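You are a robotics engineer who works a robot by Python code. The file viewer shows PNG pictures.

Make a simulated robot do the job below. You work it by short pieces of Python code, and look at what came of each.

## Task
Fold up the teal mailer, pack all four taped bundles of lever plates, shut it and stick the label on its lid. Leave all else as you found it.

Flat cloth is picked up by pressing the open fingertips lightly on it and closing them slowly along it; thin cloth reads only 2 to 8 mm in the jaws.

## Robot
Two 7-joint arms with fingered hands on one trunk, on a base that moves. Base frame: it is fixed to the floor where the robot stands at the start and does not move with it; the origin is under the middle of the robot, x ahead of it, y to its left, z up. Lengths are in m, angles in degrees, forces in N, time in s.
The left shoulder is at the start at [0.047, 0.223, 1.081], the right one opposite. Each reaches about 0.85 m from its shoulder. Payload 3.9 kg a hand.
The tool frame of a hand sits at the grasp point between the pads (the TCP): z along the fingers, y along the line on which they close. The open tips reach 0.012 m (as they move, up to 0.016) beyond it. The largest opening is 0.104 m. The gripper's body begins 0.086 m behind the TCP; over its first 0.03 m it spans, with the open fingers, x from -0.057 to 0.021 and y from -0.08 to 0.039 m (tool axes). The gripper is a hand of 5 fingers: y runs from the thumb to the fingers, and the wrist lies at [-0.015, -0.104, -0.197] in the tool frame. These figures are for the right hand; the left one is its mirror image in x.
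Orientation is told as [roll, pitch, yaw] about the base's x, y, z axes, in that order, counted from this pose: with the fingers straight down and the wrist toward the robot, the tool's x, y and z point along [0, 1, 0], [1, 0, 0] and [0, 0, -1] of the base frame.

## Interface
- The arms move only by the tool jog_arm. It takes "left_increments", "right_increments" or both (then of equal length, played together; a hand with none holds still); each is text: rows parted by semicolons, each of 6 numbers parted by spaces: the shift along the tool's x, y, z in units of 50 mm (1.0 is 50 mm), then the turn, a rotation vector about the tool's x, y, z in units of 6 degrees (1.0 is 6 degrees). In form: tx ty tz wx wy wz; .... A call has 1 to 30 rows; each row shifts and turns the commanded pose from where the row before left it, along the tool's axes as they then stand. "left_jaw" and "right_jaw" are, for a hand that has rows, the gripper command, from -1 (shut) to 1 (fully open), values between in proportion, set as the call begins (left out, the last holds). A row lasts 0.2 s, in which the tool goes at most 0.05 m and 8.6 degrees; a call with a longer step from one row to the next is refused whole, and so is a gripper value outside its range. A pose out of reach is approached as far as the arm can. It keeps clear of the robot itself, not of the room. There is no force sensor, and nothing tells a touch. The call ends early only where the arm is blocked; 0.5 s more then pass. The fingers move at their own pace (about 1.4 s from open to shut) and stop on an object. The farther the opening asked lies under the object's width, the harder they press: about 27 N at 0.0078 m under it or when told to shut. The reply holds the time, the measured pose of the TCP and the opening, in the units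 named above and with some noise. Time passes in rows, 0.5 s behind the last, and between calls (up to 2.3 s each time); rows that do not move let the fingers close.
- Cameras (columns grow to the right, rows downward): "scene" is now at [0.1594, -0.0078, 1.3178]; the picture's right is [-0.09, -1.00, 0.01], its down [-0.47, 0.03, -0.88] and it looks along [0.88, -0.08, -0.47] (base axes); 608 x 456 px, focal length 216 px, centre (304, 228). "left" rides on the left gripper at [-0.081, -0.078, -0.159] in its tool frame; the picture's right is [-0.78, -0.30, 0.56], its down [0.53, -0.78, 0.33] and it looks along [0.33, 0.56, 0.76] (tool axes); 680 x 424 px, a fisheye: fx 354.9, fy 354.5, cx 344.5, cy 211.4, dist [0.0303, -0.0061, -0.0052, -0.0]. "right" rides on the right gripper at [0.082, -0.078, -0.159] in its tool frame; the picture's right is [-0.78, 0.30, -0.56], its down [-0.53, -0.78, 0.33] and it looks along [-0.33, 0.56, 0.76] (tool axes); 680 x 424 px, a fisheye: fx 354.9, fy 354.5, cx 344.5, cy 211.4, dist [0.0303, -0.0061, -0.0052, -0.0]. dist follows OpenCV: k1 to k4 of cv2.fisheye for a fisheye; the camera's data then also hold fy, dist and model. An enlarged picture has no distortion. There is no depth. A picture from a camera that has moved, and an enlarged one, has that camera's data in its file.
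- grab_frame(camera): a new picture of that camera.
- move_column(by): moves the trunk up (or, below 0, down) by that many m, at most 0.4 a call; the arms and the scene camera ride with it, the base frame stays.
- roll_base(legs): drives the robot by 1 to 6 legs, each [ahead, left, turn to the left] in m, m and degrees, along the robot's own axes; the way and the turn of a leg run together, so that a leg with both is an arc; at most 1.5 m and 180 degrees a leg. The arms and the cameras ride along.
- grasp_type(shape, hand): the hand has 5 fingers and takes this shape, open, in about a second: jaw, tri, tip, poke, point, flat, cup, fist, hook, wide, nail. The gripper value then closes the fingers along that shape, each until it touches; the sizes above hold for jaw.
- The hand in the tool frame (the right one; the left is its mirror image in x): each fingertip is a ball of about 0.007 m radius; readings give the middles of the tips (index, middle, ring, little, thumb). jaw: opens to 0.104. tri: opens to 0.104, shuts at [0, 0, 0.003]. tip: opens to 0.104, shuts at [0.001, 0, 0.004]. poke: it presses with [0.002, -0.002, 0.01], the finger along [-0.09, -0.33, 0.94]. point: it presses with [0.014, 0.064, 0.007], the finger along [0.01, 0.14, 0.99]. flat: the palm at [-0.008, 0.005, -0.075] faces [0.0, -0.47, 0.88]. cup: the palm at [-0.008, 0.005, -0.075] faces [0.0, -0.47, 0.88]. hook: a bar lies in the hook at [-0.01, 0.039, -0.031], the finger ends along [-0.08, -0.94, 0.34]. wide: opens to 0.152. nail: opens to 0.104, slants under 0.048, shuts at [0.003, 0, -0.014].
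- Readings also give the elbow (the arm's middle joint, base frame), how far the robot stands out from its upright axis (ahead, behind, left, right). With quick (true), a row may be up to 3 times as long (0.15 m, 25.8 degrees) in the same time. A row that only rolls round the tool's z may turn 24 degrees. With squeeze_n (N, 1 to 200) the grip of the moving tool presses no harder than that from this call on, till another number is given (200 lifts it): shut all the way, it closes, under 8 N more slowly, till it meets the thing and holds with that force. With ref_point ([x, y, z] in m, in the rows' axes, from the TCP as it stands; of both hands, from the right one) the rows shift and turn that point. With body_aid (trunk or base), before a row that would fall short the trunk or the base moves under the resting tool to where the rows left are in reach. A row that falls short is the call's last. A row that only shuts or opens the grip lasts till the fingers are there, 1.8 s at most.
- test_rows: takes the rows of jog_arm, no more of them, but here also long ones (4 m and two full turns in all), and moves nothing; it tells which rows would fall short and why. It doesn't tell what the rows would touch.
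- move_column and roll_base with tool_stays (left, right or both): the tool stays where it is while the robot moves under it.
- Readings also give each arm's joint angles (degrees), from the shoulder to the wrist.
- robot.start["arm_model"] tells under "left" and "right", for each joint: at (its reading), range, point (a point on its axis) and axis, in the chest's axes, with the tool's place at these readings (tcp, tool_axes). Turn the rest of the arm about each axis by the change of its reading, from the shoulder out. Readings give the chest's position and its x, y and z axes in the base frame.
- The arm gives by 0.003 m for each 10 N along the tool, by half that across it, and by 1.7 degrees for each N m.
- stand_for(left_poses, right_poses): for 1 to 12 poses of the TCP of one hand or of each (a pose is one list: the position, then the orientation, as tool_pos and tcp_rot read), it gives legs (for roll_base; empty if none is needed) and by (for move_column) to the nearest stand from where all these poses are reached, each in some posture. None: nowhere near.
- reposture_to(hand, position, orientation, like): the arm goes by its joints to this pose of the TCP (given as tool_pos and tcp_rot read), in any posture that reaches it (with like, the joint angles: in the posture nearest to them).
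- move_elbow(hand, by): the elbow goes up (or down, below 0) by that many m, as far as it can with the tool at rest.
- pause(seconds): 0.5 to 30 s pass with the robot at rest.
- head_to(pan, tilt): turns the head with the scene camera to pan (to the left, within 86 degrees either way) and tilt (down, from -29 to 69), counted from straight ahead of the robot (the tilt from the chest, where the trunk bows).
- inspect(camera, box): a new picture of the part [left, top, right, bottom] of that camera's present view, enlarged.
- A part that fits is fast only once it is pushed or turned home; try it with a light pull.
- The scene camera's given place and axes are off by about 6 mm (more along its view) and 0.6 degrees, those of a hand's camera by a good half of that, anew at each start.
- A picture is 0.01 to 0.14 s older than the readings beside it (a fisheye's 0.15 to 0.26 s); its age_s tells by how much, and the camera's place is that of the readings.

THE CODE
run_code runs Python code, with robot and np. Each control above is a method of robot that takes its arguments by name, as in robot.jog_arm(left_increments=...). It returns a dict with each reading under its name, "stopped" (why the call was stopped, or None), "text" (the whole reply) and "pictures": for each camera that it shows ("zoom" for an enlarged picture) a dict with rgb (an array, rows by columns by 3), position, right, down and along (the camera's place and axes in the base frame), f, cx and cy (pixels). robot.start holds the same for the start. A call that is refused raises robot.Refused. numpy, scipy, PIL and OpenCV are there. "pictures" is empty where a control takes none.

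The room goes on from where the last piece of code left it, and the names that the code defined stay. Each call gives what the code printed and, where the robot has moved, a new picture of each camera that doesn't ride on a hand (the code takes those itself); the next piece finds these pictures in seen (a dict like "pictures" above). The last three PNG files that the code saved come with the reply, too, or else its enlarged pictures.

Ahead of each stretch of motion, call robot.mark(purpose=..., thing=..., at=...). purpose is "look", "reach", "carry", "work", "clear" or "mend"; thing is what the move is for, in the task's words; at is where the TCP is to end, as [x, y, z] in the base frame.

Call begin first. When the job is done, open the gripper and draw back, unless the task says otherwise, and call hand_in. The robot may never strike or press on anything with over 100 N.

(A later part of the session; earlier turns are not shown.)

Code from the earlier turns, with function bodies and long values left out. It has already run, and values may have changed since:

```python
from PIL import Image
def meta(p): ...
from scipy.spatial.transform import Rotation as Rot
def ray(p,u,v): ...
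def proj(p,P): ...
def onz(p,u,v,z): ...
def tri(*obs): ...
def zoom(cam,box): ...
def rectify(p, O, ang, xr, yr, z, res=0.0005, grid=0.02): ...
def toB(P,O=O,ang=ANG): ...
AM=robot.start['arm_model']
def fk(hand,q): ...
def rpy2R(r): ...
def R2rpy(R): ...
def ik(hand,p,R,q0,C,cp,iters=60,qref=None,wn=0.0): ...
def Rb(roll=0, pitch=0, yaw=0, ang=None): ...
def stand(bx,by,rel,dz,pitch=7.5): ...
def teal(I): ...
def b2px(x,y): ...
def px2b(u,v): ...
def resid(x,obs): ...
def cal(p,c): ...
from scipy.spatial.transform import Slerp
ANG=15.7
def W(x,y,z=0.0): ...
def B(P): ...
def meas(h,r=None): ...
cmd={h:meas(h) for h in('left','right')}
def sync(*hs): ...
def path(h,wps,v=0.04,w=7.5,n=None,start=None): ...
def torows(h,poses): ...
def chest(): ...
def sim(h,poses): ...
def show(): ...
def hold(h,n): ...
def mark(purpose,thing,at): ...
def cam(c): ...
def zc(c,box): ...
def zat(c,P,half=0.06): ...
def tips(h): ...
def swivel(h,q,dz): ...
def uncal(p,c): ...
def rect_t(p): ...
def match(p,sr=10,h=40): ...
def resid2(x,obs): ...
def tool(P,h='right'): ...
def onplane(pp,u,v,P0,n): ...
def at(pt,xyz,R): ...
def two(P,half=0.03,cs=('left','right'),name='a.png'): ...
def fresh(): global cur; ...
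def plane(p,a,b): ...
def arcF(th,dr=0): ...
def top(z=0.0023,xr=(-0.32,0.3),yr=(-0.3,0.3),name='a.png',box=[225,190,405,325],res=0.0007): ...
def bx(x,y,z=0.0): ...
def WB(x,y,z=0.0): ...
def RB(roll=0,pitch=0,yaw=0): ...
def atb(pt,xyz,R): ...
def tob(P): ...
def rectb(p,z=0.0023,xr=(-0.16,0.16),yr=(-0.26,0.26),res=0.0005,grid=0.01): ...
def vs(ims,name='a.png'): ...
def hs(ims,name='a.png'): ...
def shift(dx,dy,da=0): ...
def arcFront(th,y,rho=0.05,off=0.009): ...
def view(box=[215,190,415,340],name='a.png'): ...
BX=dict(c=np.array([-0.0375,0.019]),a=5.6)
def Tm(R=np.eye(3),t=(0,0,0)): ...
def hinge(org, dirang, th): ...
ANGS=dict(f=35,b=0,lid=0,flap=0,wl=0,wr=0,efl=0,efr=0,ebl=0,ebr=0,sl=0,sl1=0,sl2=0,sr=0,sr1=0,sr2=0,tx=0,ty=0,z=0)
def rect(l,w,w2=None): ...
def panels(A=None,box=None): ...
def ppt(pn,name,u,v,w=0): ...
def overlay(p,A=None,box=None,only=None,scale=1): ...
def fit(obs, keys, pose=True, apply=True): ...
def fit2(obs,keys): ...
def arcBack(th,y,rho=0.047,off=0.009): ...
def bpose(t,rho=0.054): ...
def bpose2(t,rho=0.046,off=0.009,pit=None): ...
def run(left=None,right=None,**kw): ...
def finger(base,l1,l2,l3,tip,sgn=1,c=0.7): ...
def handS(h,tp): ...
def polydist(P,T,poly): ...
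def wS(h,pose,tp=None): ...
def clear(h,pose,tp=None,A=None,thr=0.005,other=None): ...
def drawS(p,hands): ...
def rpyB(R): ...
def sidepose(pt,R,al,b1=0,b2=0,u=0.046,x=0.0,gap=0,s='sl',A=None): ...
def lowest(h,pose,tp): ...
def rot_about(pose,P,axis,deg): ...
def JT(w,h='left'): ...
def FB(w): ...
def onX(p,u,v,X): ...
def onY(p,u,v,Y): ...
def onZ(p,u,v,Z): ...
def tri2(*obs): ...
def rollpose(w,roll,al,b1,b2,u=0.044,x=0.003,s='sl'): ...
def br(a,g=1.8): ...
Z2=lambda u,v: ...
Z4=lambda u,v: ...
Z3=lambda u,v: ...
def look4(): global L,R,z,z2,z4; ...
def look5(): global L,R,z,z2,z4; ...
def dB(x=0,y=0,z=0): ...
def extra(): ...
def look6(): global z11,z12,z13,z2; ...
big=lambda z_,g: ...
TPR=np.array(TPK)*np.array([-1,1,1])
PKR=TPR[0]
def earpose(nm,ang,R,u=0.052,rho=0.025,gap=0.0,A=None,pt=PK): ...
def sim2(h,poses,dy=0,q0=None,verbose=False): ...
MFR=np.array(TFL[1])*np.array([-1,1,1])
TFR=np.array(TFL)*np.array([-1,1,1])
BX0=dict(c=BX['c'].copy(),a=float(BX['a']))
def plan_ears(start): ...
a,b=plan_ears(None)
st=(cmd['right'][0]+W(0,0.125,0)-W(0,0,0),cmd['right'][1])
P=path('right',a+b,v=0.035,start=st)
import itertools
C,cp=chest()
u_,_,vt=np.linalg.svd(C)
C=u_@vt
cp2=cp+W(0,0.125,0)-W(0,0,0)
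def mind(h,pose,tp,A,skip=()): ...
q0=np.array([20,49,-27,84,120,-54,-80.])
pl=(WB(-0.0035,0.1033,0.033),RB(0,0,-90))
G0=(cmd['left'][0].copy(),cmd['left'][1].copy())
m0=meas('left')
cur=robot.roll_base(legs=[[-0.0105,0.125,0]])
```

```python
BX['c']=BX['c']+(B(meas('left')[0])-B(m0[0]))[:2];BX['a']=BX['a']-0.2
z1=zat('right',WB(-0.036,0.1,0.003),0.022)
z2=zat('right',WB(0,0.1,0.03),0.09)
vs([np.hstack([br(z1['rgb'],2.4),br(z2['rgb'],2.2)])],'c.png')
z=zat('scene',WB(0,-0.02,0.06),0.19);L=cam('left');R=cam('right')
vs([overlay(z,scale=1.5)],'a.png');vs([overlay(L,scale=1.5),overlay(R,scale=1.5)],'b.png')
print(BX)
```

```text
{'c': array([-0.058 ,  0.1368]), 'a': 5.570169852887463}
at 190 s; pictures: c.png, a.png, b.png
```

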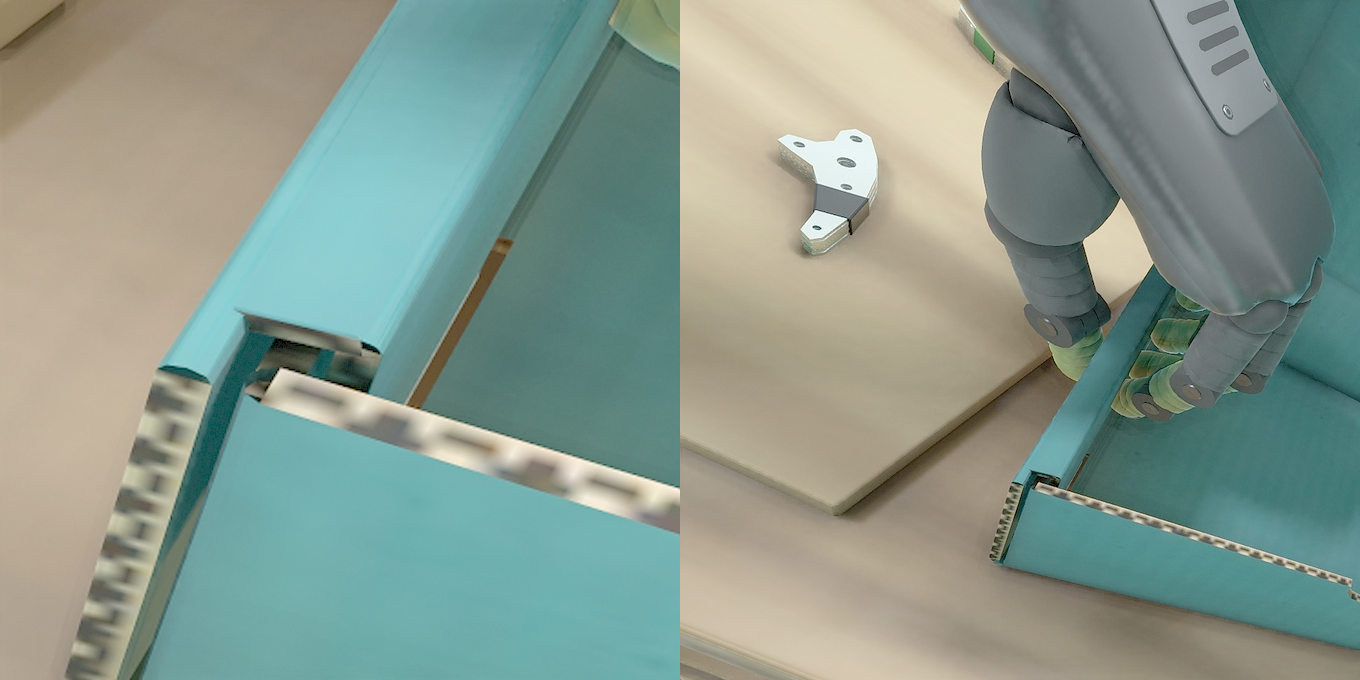

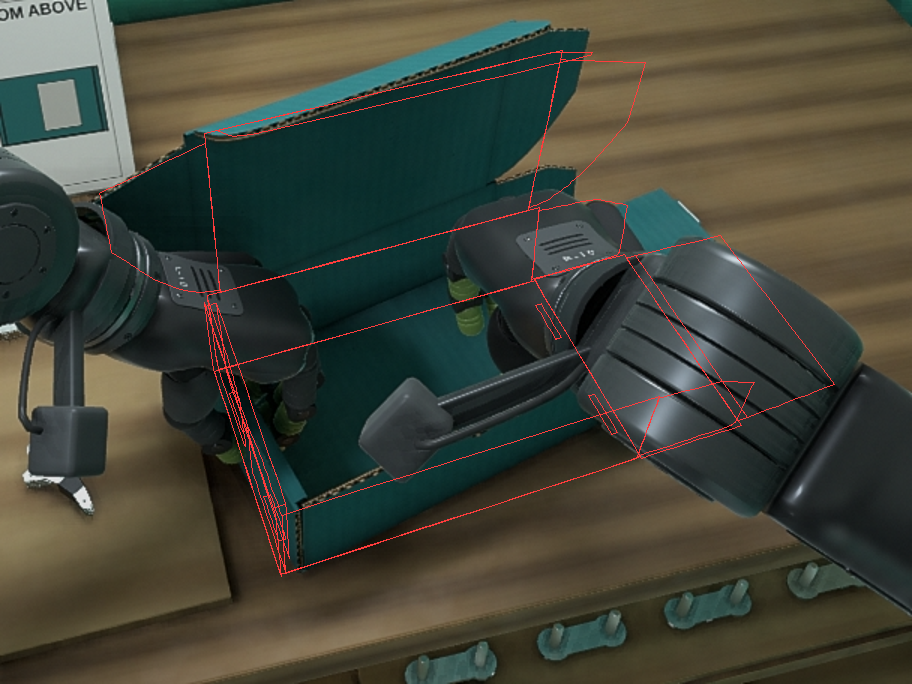

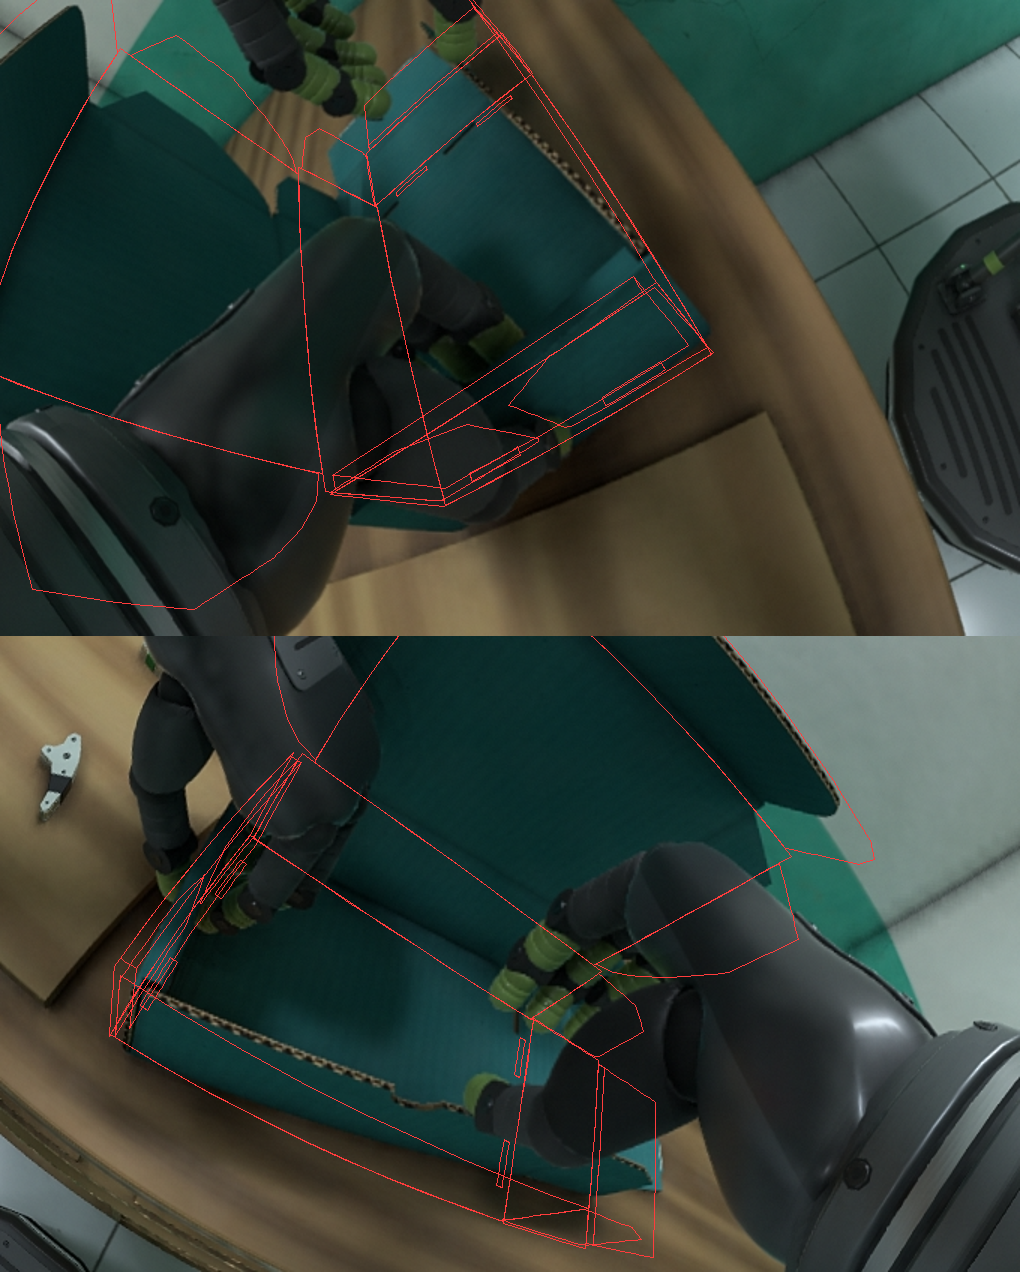

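```python
def up(p,s=1.5,g=1.5): 
    I=Image.fromarray(br(p['rgb'],g));return np.asarray(I.resize((int(I.width*s),int(I.height*s)),Image.BICUBIC))
vs([up(z,2)],'a.png');vs([up(L,2)],'b.png');vs([up(R,2)],'c.png')
```

```text
at 190 s; pictures: a.png, b.png, c.png
```

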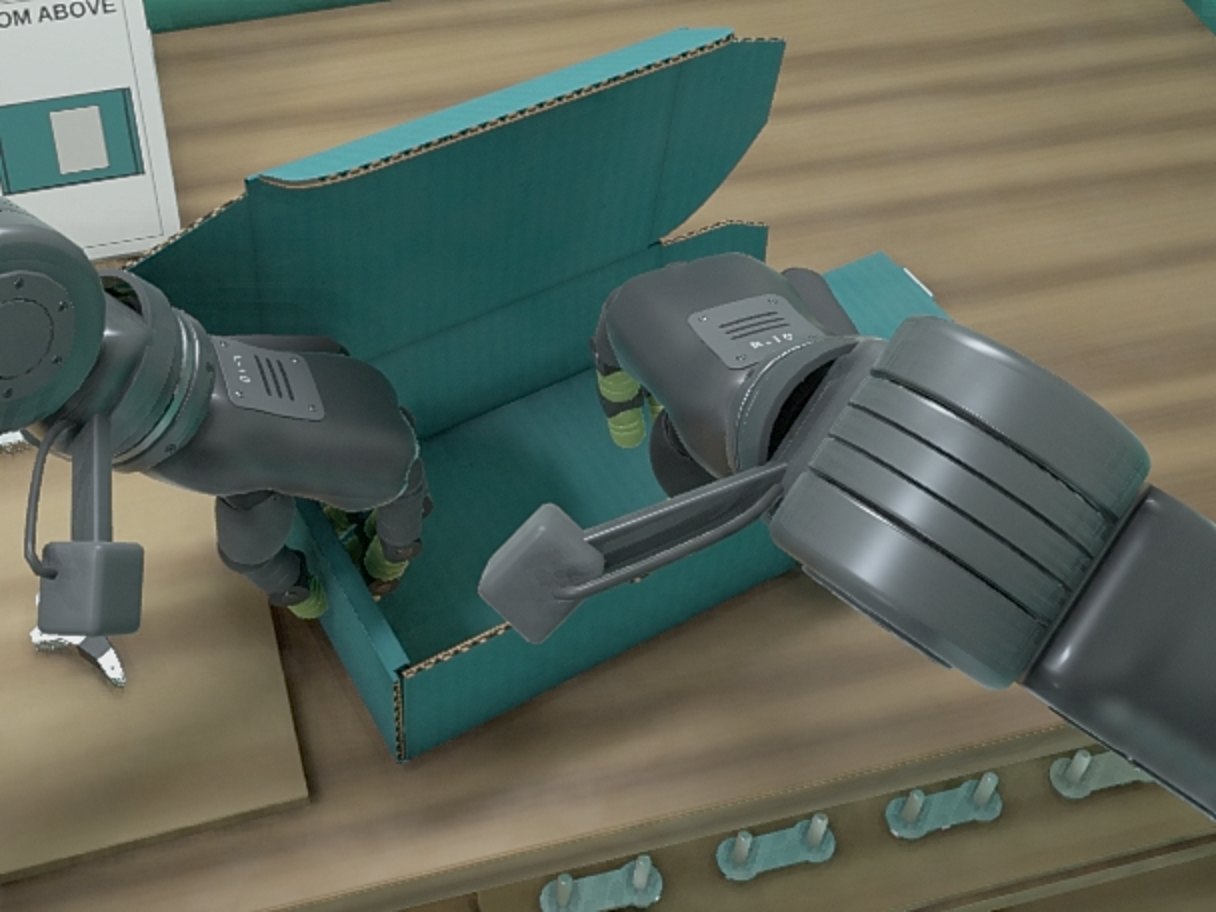

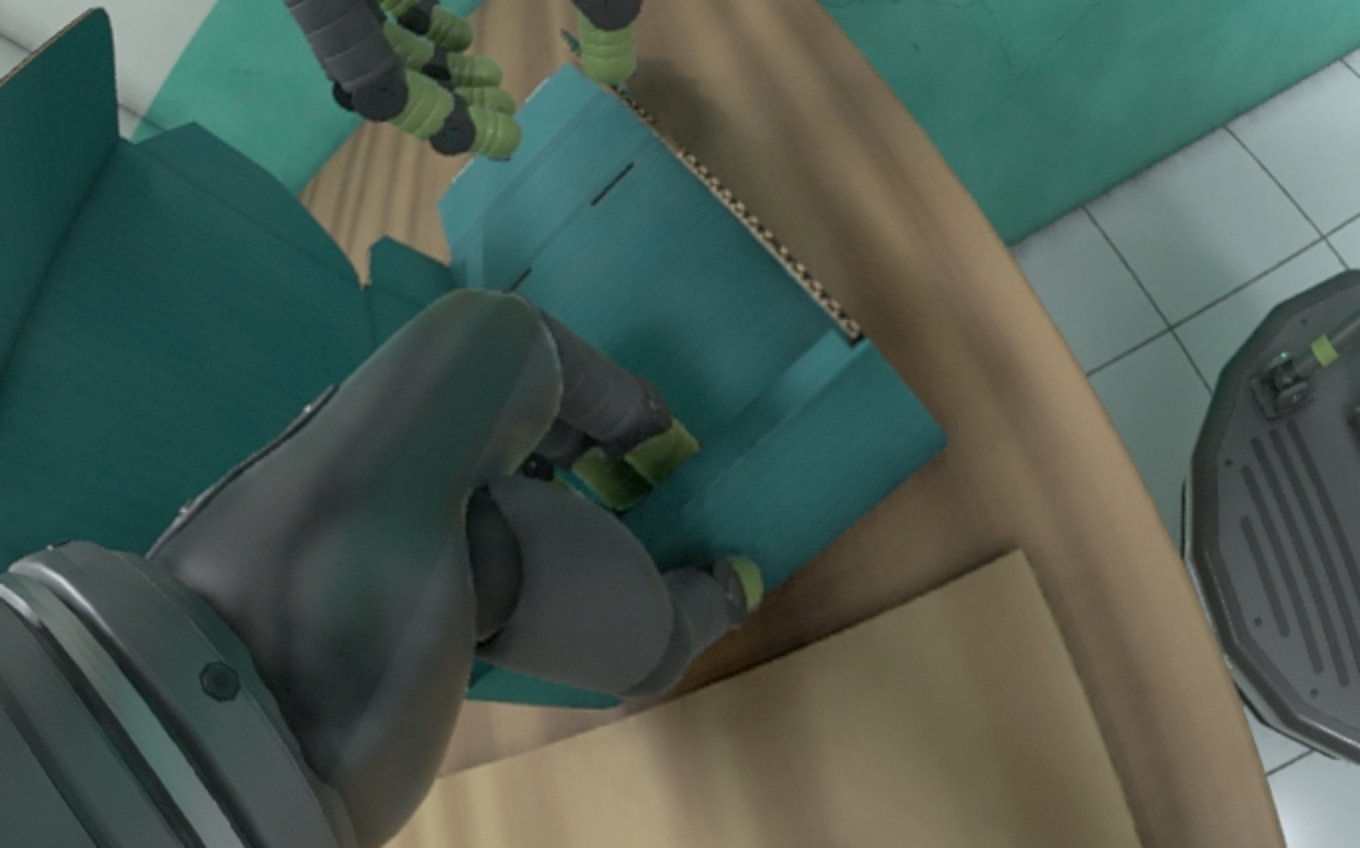

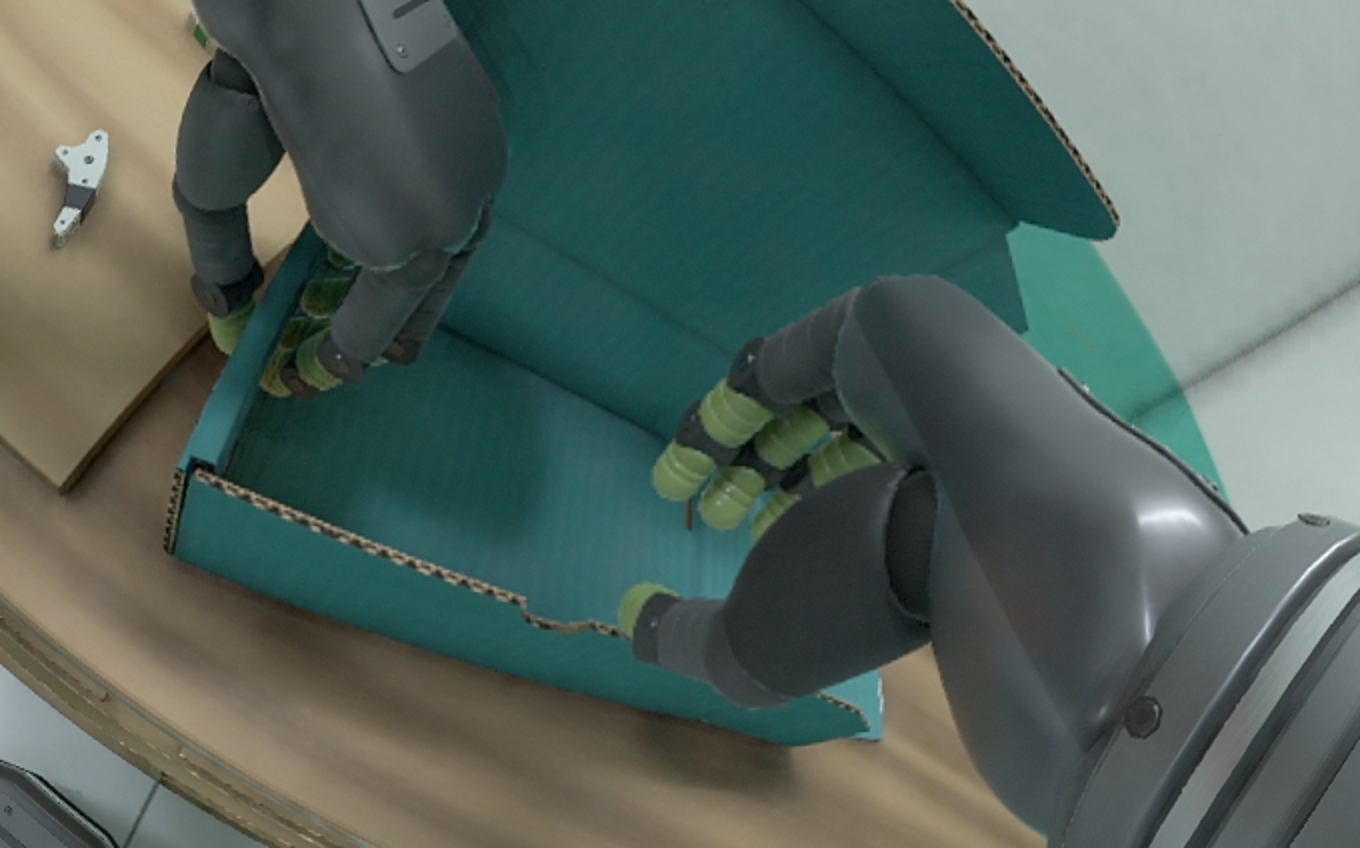

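```python
def O(p,s,lst): return [(p,u/s,v/s,k,a,b) for u,v,k,a,b in lst]
obs=O(z,2,[(403,762,'sl',0,0.0695),(404,672,'f',0.0645,-0.1045),(247,179,'lid',0.133,0.097),(733,38,'lid',0.133,-0.097),(785,41,'wr',0.055,0.108),(768,122,'wr',0.055,0.06),(881,253,'sr2',0.0625,0.063),(661,243,'b',0.0645,-0.1045)])
obs+=O(L,2,[(947,440,'sl',0,0.0695),(866,338,'sl',0.0655,0.0695),(634,163,'base',-0.05,-0.1005),(593,206,'base',-0.022,-0.1005),(570,64,'sr2',0.0625,-0.063),(440,203,'sr2',0.0625,0.063),(120,138,'lid',0.133,-0.097)])
obs+=O(R,2,[(168,552,'sl',0,0.0695),(196,470,'f',0.0645,-0.1045),(1020,222,'lid',0.133,-0.097),(880,740,'sr2',0.0625,-0.063)])
fit2(obs,['tx','ty','z','f','b','lid'])
print(BX)
vs([overlay(z,scale=1.5)],'a.png');vs([overlay(L,scale=1.5),overlay(R,scale=1.5)],'b.png')
print([tob(t).round(4) for t in tips('left')])
```

```text
Traceback (most recent call last):
  File "code58", line 12, in fit2
    s=least_squares(f,x0);A,b=unpack(s.x)
  File "code58", line 8, in f
    A,b=unpack(x);pn=panels(A,b);r=[]
                     ~~~~~~^^^^^
  File "code45", line 10, in panels
    P0=W(box['c'][0],box['c'][1],0.0022+A['z'])
  File "code16", line 5, in W
    c,s=np.cos(np.radians(ANG)),np.sin(np.radians(ANG)); return np.array([O[0]+c*x-s*y,O[1]+s*x+c*y,ZT+z])
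                                                                          ~^^^
TypeError: 'function' object is not subscriptable
at 190 s; pictures: none, as the robot has not moved
```

```python
OB=O
O=np.zeros(2);_b=dict(BX);BX.update(BX0);O=(G0[0]-WB(-0.0035,0.1033,0.033))[:2];BX.update(_b)
print(O,B(meas('left')[0]))
fit2(obs,['tx','ty','z','f','b','lid'])
print(BX)
vs([overlay(z,scale=1.5)],'a.png');vs([overlay(L,scale=1.5),overlay(R,scale=1.5)],'b.png')
print([tob(t).round(4) for t in tips('left')])
```

```text
[0.751  0.0504] [-0.0715  0.2406  0.0346]
shift [12.8  3.8  8.9] {'tx': 0.818, 'ty': -0.297, 'z': 0.001, 'f': 90.861, 'b': 83.513, 'lid': 10.963} res [ 1.3  1.   2.3 14.9  3.3  1.6  1.8  1.5  2.1  2.1  1.   1.   0.6  0.9  3.9  0.6  0.3  4.8  3.2]
{'c': array([-0.0452,  0.1406]), 'a': np.float64(14.515771036218023)}
[array([-0.0072,  0.0959,  0.0309]), array([0.0093, 0.0944, 0.0313]), array([0.0253, 0.0934, 0.0351]), array([0.0401, 0.0923, 0.0466]), array([0.0003, 0.1128, 0.0324])]
at 190 s; pictures: a.png, b.png
```

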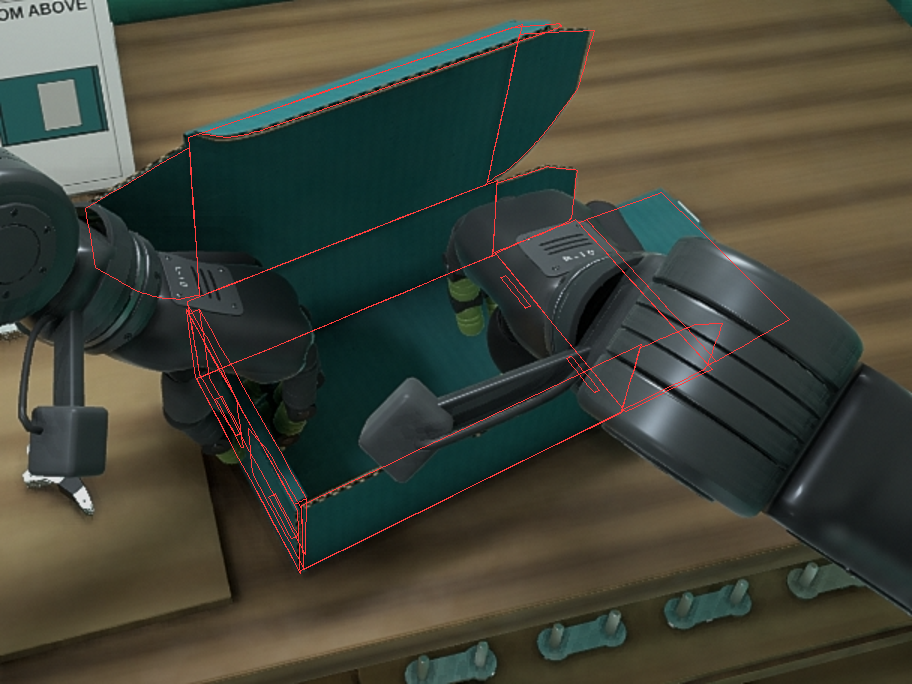

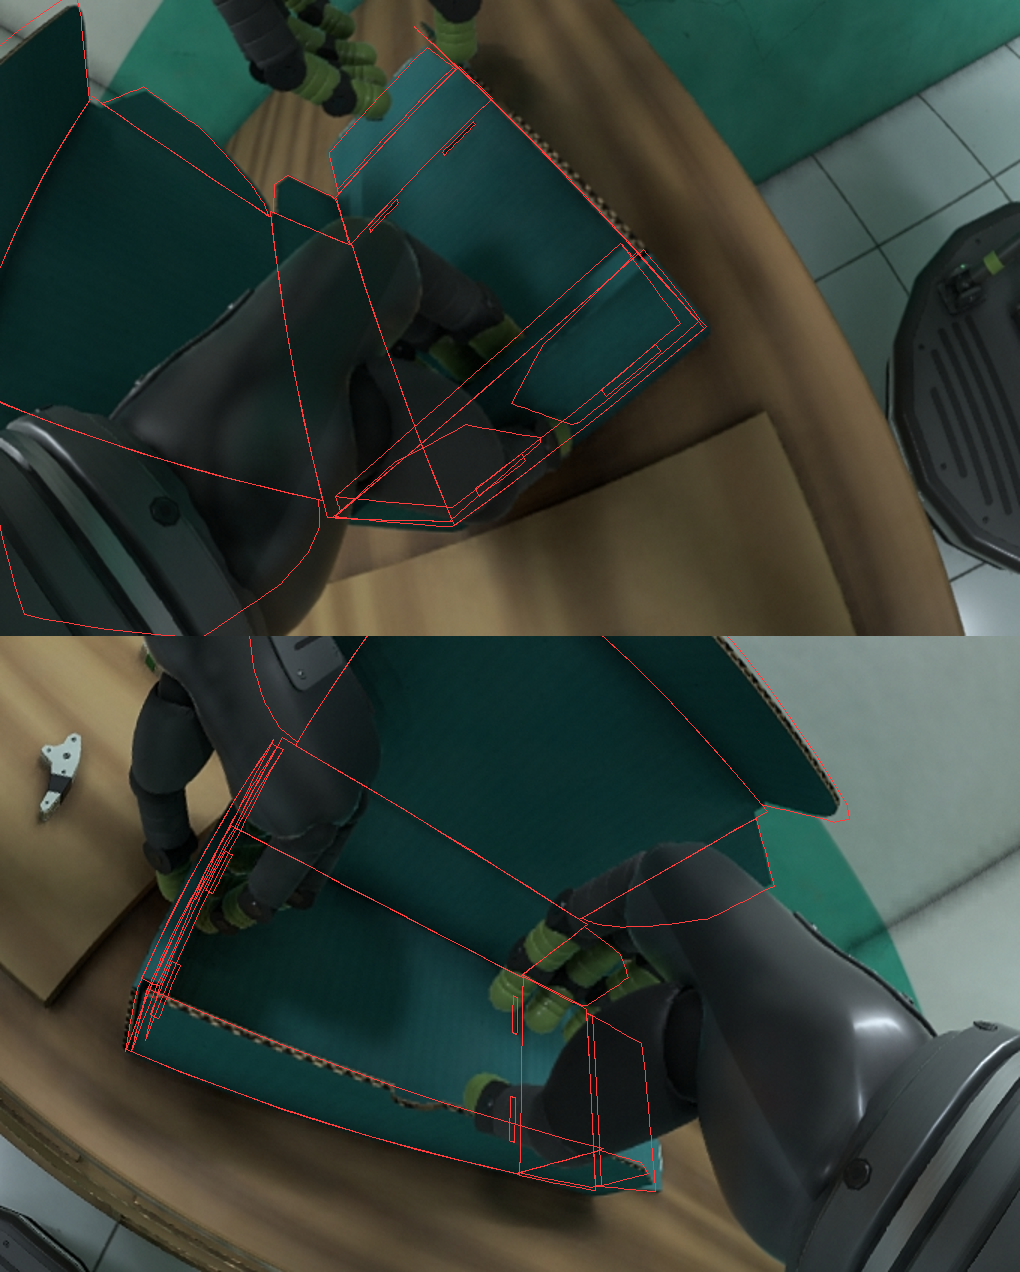

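```python
def rel_box(pose): 
    Rb_=Rot.from_euler('z',ANG+BX['a'],degrees=True).as_matrix();return Rb_.T@(pose[0]-WB(0,0,0)),Rb_.T@pose[1]
def abs_box(rel):
    Rb_=Rot.from_euler('z',ANG+BX['a'],degrees=True).as_matrix();return Rb_@rel[0]+WB(0,0,0),Rb_@rel[1]
GL=rel_box(cmd['left']);BX1=dict(c=BX['c'].copy(),a=float(BX['a']));BX2=dict(c=np.array([-0.085,0.128]),a=-12.0)
ANGS.update(tx=0,ty=0,z=0)
BX.update(BX2);pr_end=atb(PKR,(0.0,-0.185,0.085),RB(32,-4,48));pr_mid=atb(PKR,(-0.03,-0.11,0.105),RB(15,-12,30))
PR=path('right',[pr_mid,pr_end],v=0.035);N=len(PR)
ts=np.clip((np.arange(1,N+1))/N,0,1);ts=ts*ts*(3-2*ts)
PL=[]
for t,pr in zip(ts,PR):
    BX.update(c=BX1['c']*(1-t)+BX2['c']*t,a=BX1['a']*(1-t)+BX2['a']*t);pl=abs_box(GL);PL.append(pl)
    print(round(t,2),clear('right',pr,TPR,thr=0.02,other=wS('left',pl)))
BX.update(BX1)
sim2('left',PL);sim2('right',PR)
```

```text
0.04 []
0.16 []
0.32 []
0.5 []
0.68 []
0.84 []
0.96 []
1.0 []
left n 8 end q [ 53.  12. -54.  74.  79. -81. -60.] maxerr 0.0001 q4 74.0 90.0 q6min -81.0 elbow Y min 0.544 z min 0.168
right n 8 end q [  3.  70. -16.  98. 132. -40. -57.] maxerr 0.0002 q4 98.0 134.0 q6min -82.0 elbow Y min -0.255 z min 0.147
at 190 s; pictures: none, as the robot has not moved
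```

```python
BX.update(BX2);pr_end=atb(PKR,(0.005,-0.185,0.085),RB(40,0,48));pr_mid=atb(PKR,(-0.035,-0.11,0.105),RB(22,-16,34))
PR=path('right',[pr_mid,pr_end],v=0.035,w=6.5);N=len(PR)
ts=np.arange(1,N+1)/N;ts=ts*ts*(3-2*ts);PL=[]
for t,pr in zip(ts,PR):
    BX.update(c=BX1['c']*(1-t)+BX2['c']*t,a=BX1['a']*(1-t)+BX2['a']*t);pl=abs_box(GL);PL.append(pl)
    c_=clear('right',pr,TPR,thr=0.015,other=wS('left',pl))
    if c_:print(t,c_)
BX.update(BX1)
sim2('right',PR,verbose=True)
mark('reach','teal mailer (right back ear)',pr_end[0])
cur=robot.grasp_type(shape='poke',hand='right')
mark('carry','teal mailer',PL[-1][0])
run(left=PL,right=PR)
BX.update(BX2)
z=zat('scene',WB(0,-0.04,0.06),0.19);L=cam('left');R=cam('right')
vs([overlay(z,scale=2)],'a.png');vs([overlay(L,scale=1.5),overlay(R,scale=1.5)],'b.png')
```

```text
[ 24.  39. -36. 132.  14. -81.  42.] 0.0 [-0.42 -0.13  0.15]
   [ 16.  49. -29. 135.  21. -67.  42.] 0.0001 [-0.47 -0.18  0.17]
   [  6.  59. -23. 135.  27. -50.  41.] 0.0001 [-0.51 -0.21  0.21]
   [ -3.  69. -17. 132.  33. -32.  40.] 0.0 [-0.54 -0.23  0.26]
   [ -6.  79. -18. 126.  44. -13.  36.] 0.0001 [-0.54 -0.25  0.32]
   [ 50.  87. -80. 118.  -6.   6.  92.] 0.0002 [-0.52 -0.26  0.36]
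   [ 49.  85. -79. 108.  -4.  21.  92.] 0.0001 [-0.51 -0.26  0.35]
   [ 50.  81. -79.  96.  -5.  35.  94.] 0.0 [-0.49 -0.25  0.34]
   [ 51.  78. -79.  89.  -6.  42.  95.] 0.0 [-0.48 -0.25  0.33]
right n 9 end q [ 51.  78. -79.  89.  -6.  42.  95.] maxerr 0.0002 q4 89.0 135.0 q6min -81.0 elbow Y min -0.258 z min 0.146
left B [-0.0644  0.2291  0.0357] err mm [-0.5 -0.2  1.1] deg 0.3 w 0.003 q [53.0, 12.5, -53.7, 74.3, 78.2, -80.9, -59.8] elb [-0.22  0.55  0.19]
right B [-0.1172 -0.0586  0.085 ] err mm [ 0.3 -1.4 -1.1] deg 0.3 w 0.0 q [3.9, 48.4, 3.5, 89.7, 114.6, -64.1, -47.8] elb [-0.51 -0.18  0.17]
at 195 s; pictures: scene, a.png, b.png
```

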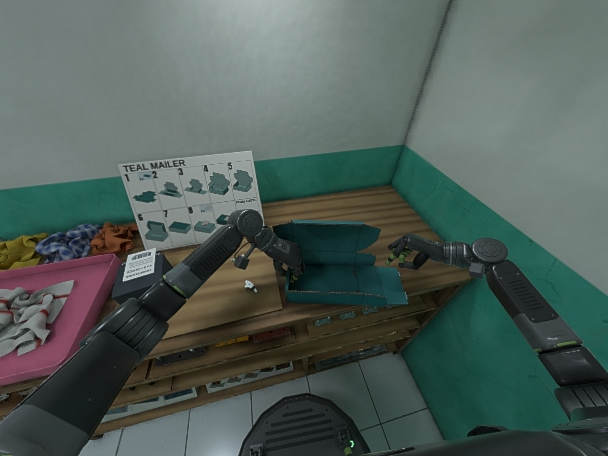

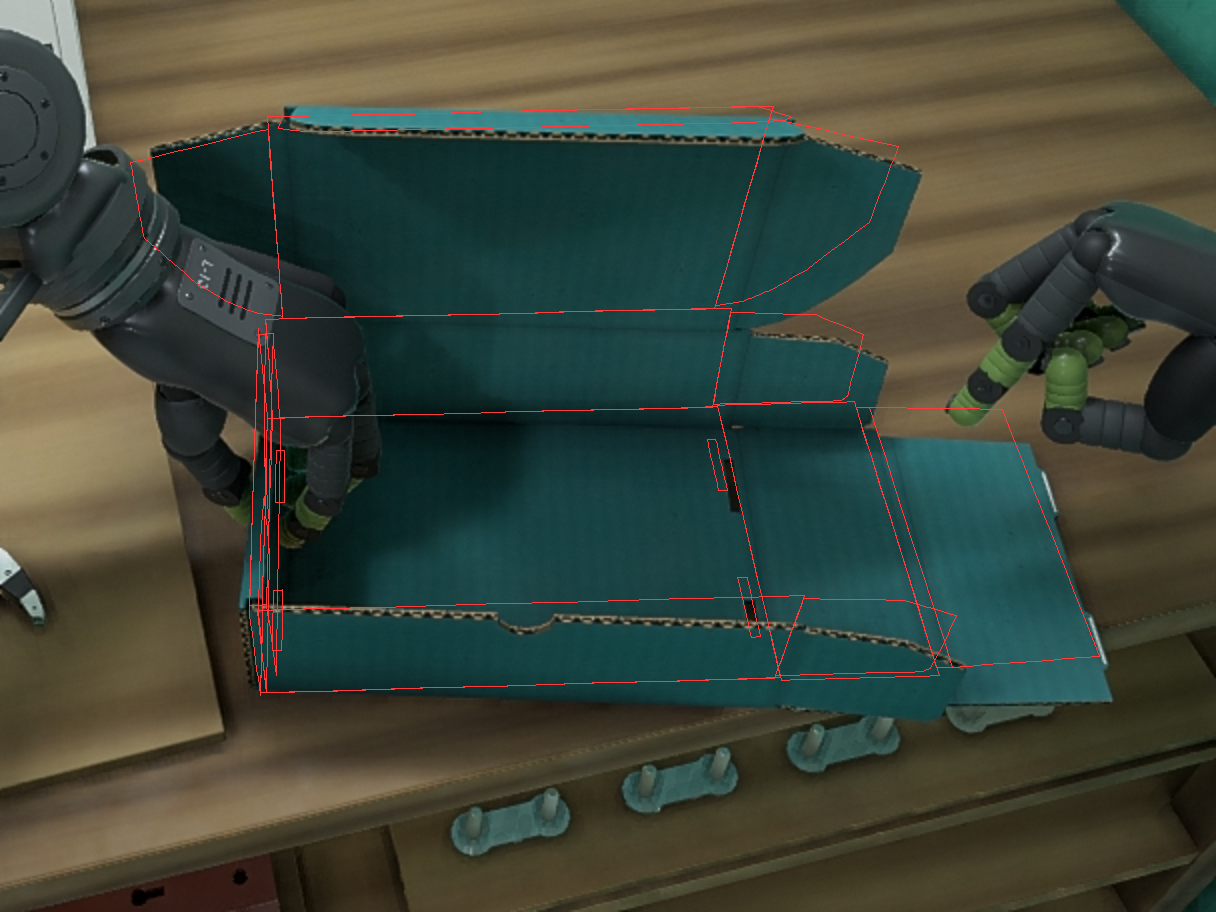

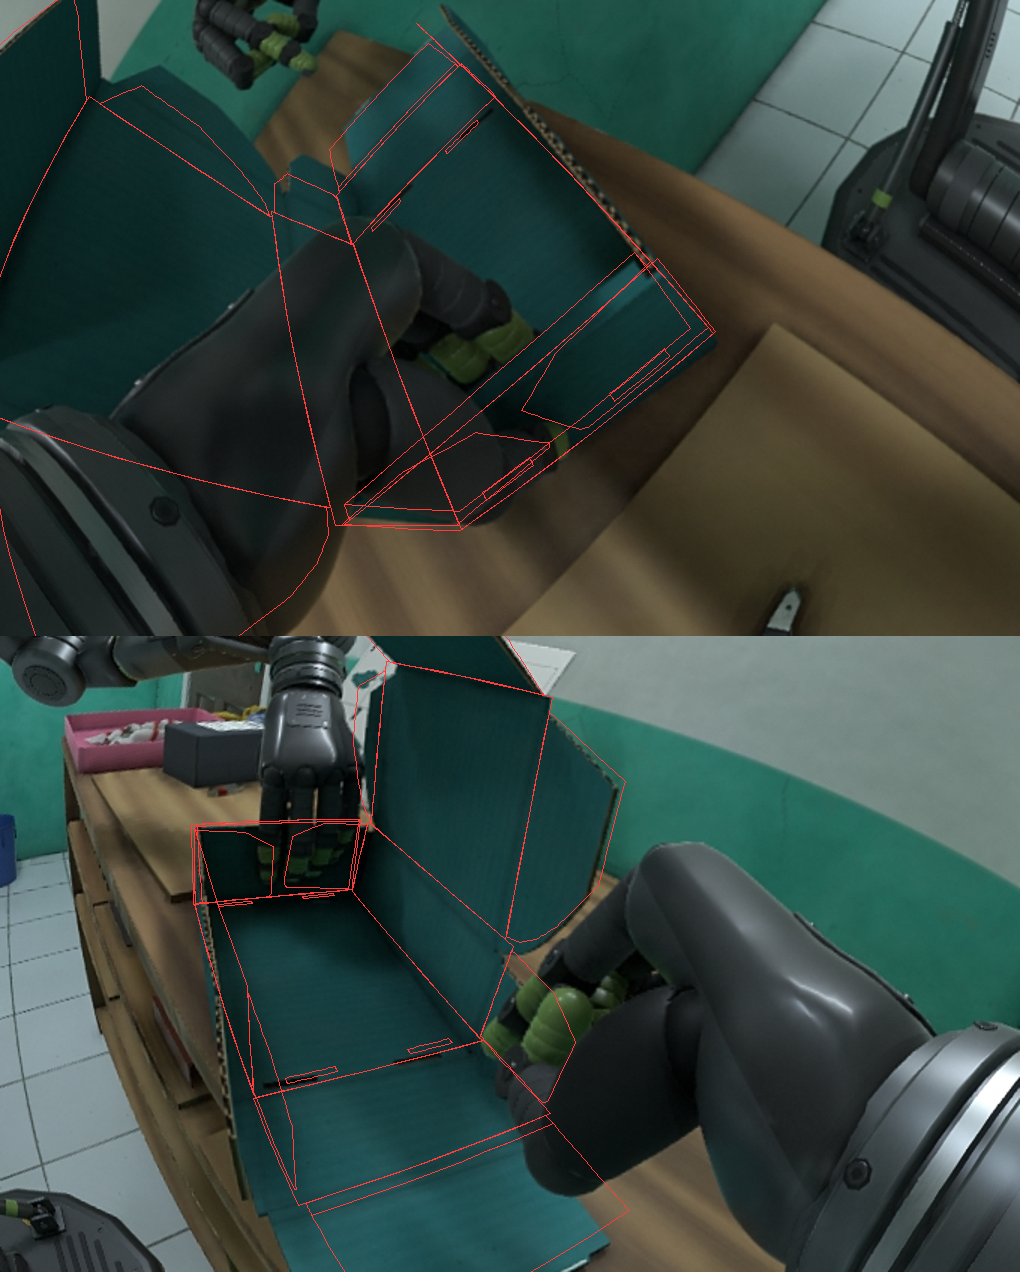

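```python
vs([up(z,2)],'a.png');vs([up(L,2)],'b.png');vs([up(R,2)],'c.png')
```

```text
at 195 s; pictures: a.png, b.png, c.png
```

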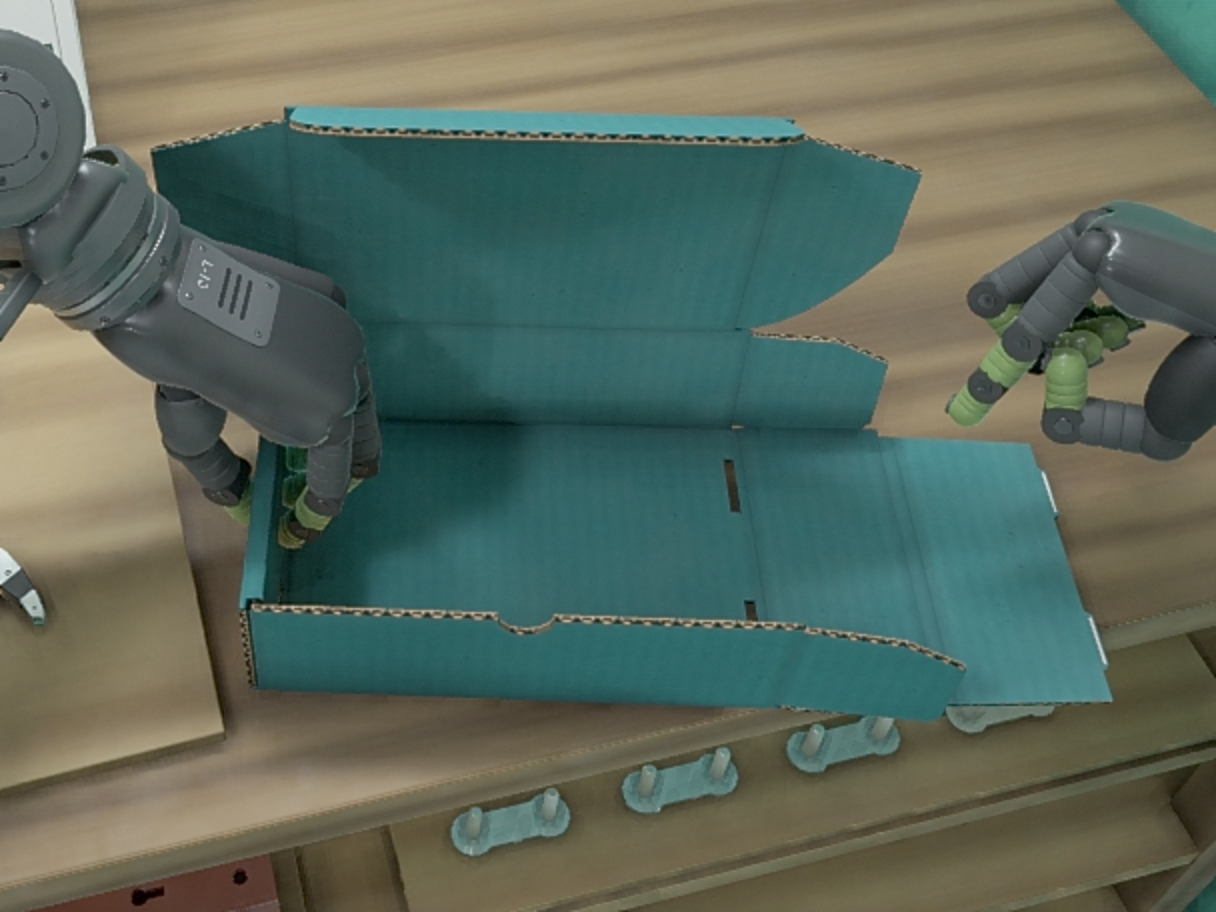

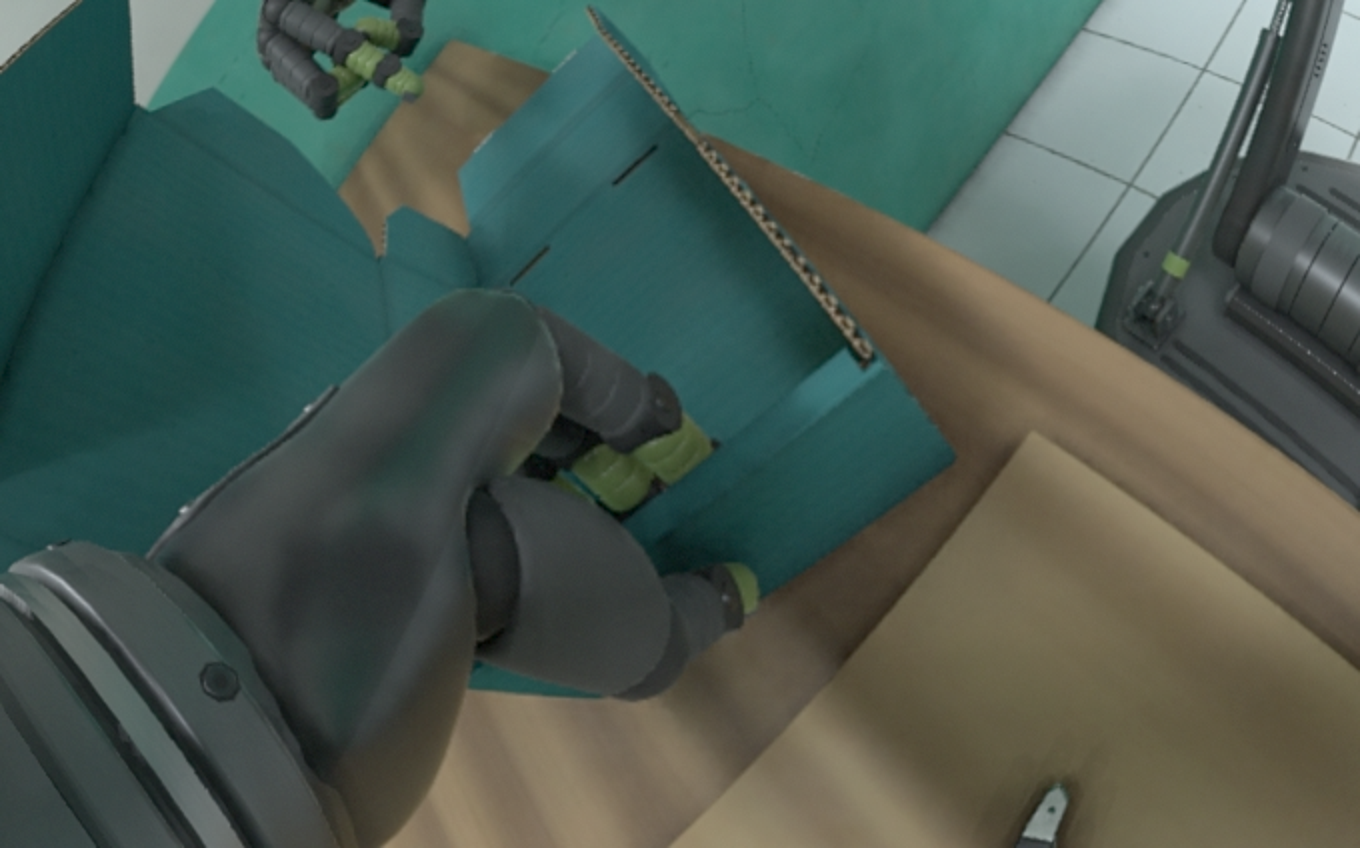

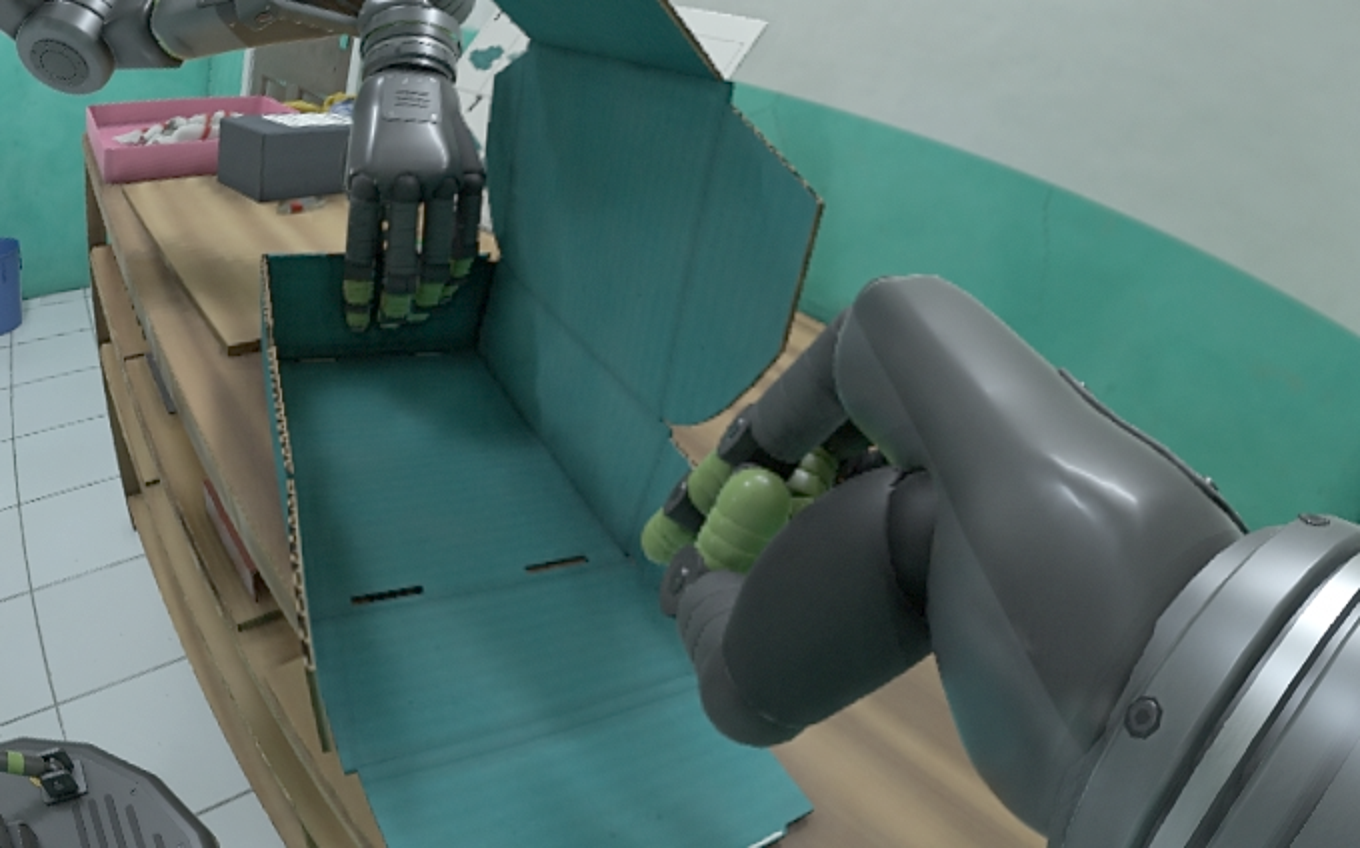

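```python
obs=OB(z,2,[(250,687,'sl',0,0.0695),(252,606,'f',0.0645,-0.1045),(286,108,'lid',0.133,0.097),(793,120,'lid',0.133,-0.097),(921,172,'wr',0.055,0.108),(893,252,'wr',0.055,0.06),(1030,443,'sr2',0.0625,0.063),(1110,701,'sr2',0.0625,-0.063),(752,332,'b',0.0645,-0.1045),(808,627,'f',0.0645,0.1045),(152,149,'wl',0.055,-0.108),(728,460,'base',0.05,-0.1005),(736,512,'base',0.022,-0.1005),(965,666,'efr',0.0635,0.046),(886,362,'ebr',0.0635,-0.046),(877,432,'sr',0.0655,0.0695)])
obs+=OB(L,2,[(955,460,'sl',0,0.0695),(882,358,'sl',0.0655,0.0695),(657,146,'base',-0.05,-0.1005),(615,184,'base',-0.022,-0.1005),(550,247,'base',0.022,-0.1005),(460,172,'sr2',0.0625,0.063),(136,104,'lid',0.133,-0.097),(213,87,'wr',0.055,0.108)])
obs+=OB(R,2,[(265,255,'sl',0.0655,0.0695),(352,600,'base',-0.05,-0.1005),(422,591,'base',-0.022,-0.1005),(527,570,'base',0.022,-0.1005),(587,559,'base',0.05,-0.1005),(730,82,'lid',0.133,-0.097),(822,203,'wr',0.055,0.108),(812,812,'sr2',0.0625,0.063),(344,773,'sr',0.0655,-0.0695),(672,427,'b',0.0645,-0.1045)])
print([ (k,panels()[k][1][3]) for k in('efr','ebr','wl','wr')])
fit2(obs,['tx','ty','z','f','b','lid'])
print(BX)
vs([overlay(z,scale=2)],'a.png');vs([overlay(L,scale=1.5),overlay(R,scale=1.5)],'b.png')
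print([tob(t).round(4) for t in tips('left')])
```

```text
[('efr', (0.0635, -0.046)), ('ebr', (0.0635, 0.046)), ('wl', (0.036, -0.028)), ('wr', (0.036, 0.028))]
shift [-1.6 -5.7 -4. ] {'tx': -1.305, 'ty': -0.411, 'z': 0.001, 'f': 78.591, 'b': 106.2, 'lid': -23.718} res [ 6.3  9.6  1.1  2.   2.2  5.2  7.2  7.1 14.9  7.   4.5  6.5  6.2 34.2 46.1  8.4  6.2  6.2  7.   7.7  7.5  9.7  3.9  5.1  1.6  5.3  6.2  5.6  6.1
  1.7  4.1  8.4  5.9 16.6]
{'c': array([-0.0866,  0.1223]), 'a': np.float64(-15.953422854321296)}
[array([-0.0168,  0.1016,  0.0323]), array([0.0024, 0.1005, 0.0324]), array([0.0184, 0.099 , 0.0356]), array([0.0326, 0.1009, 0.0469]), array([-0.0074,  0.1197,  0.034 ])]
at 195 s; pictures: a.png, b.png
```

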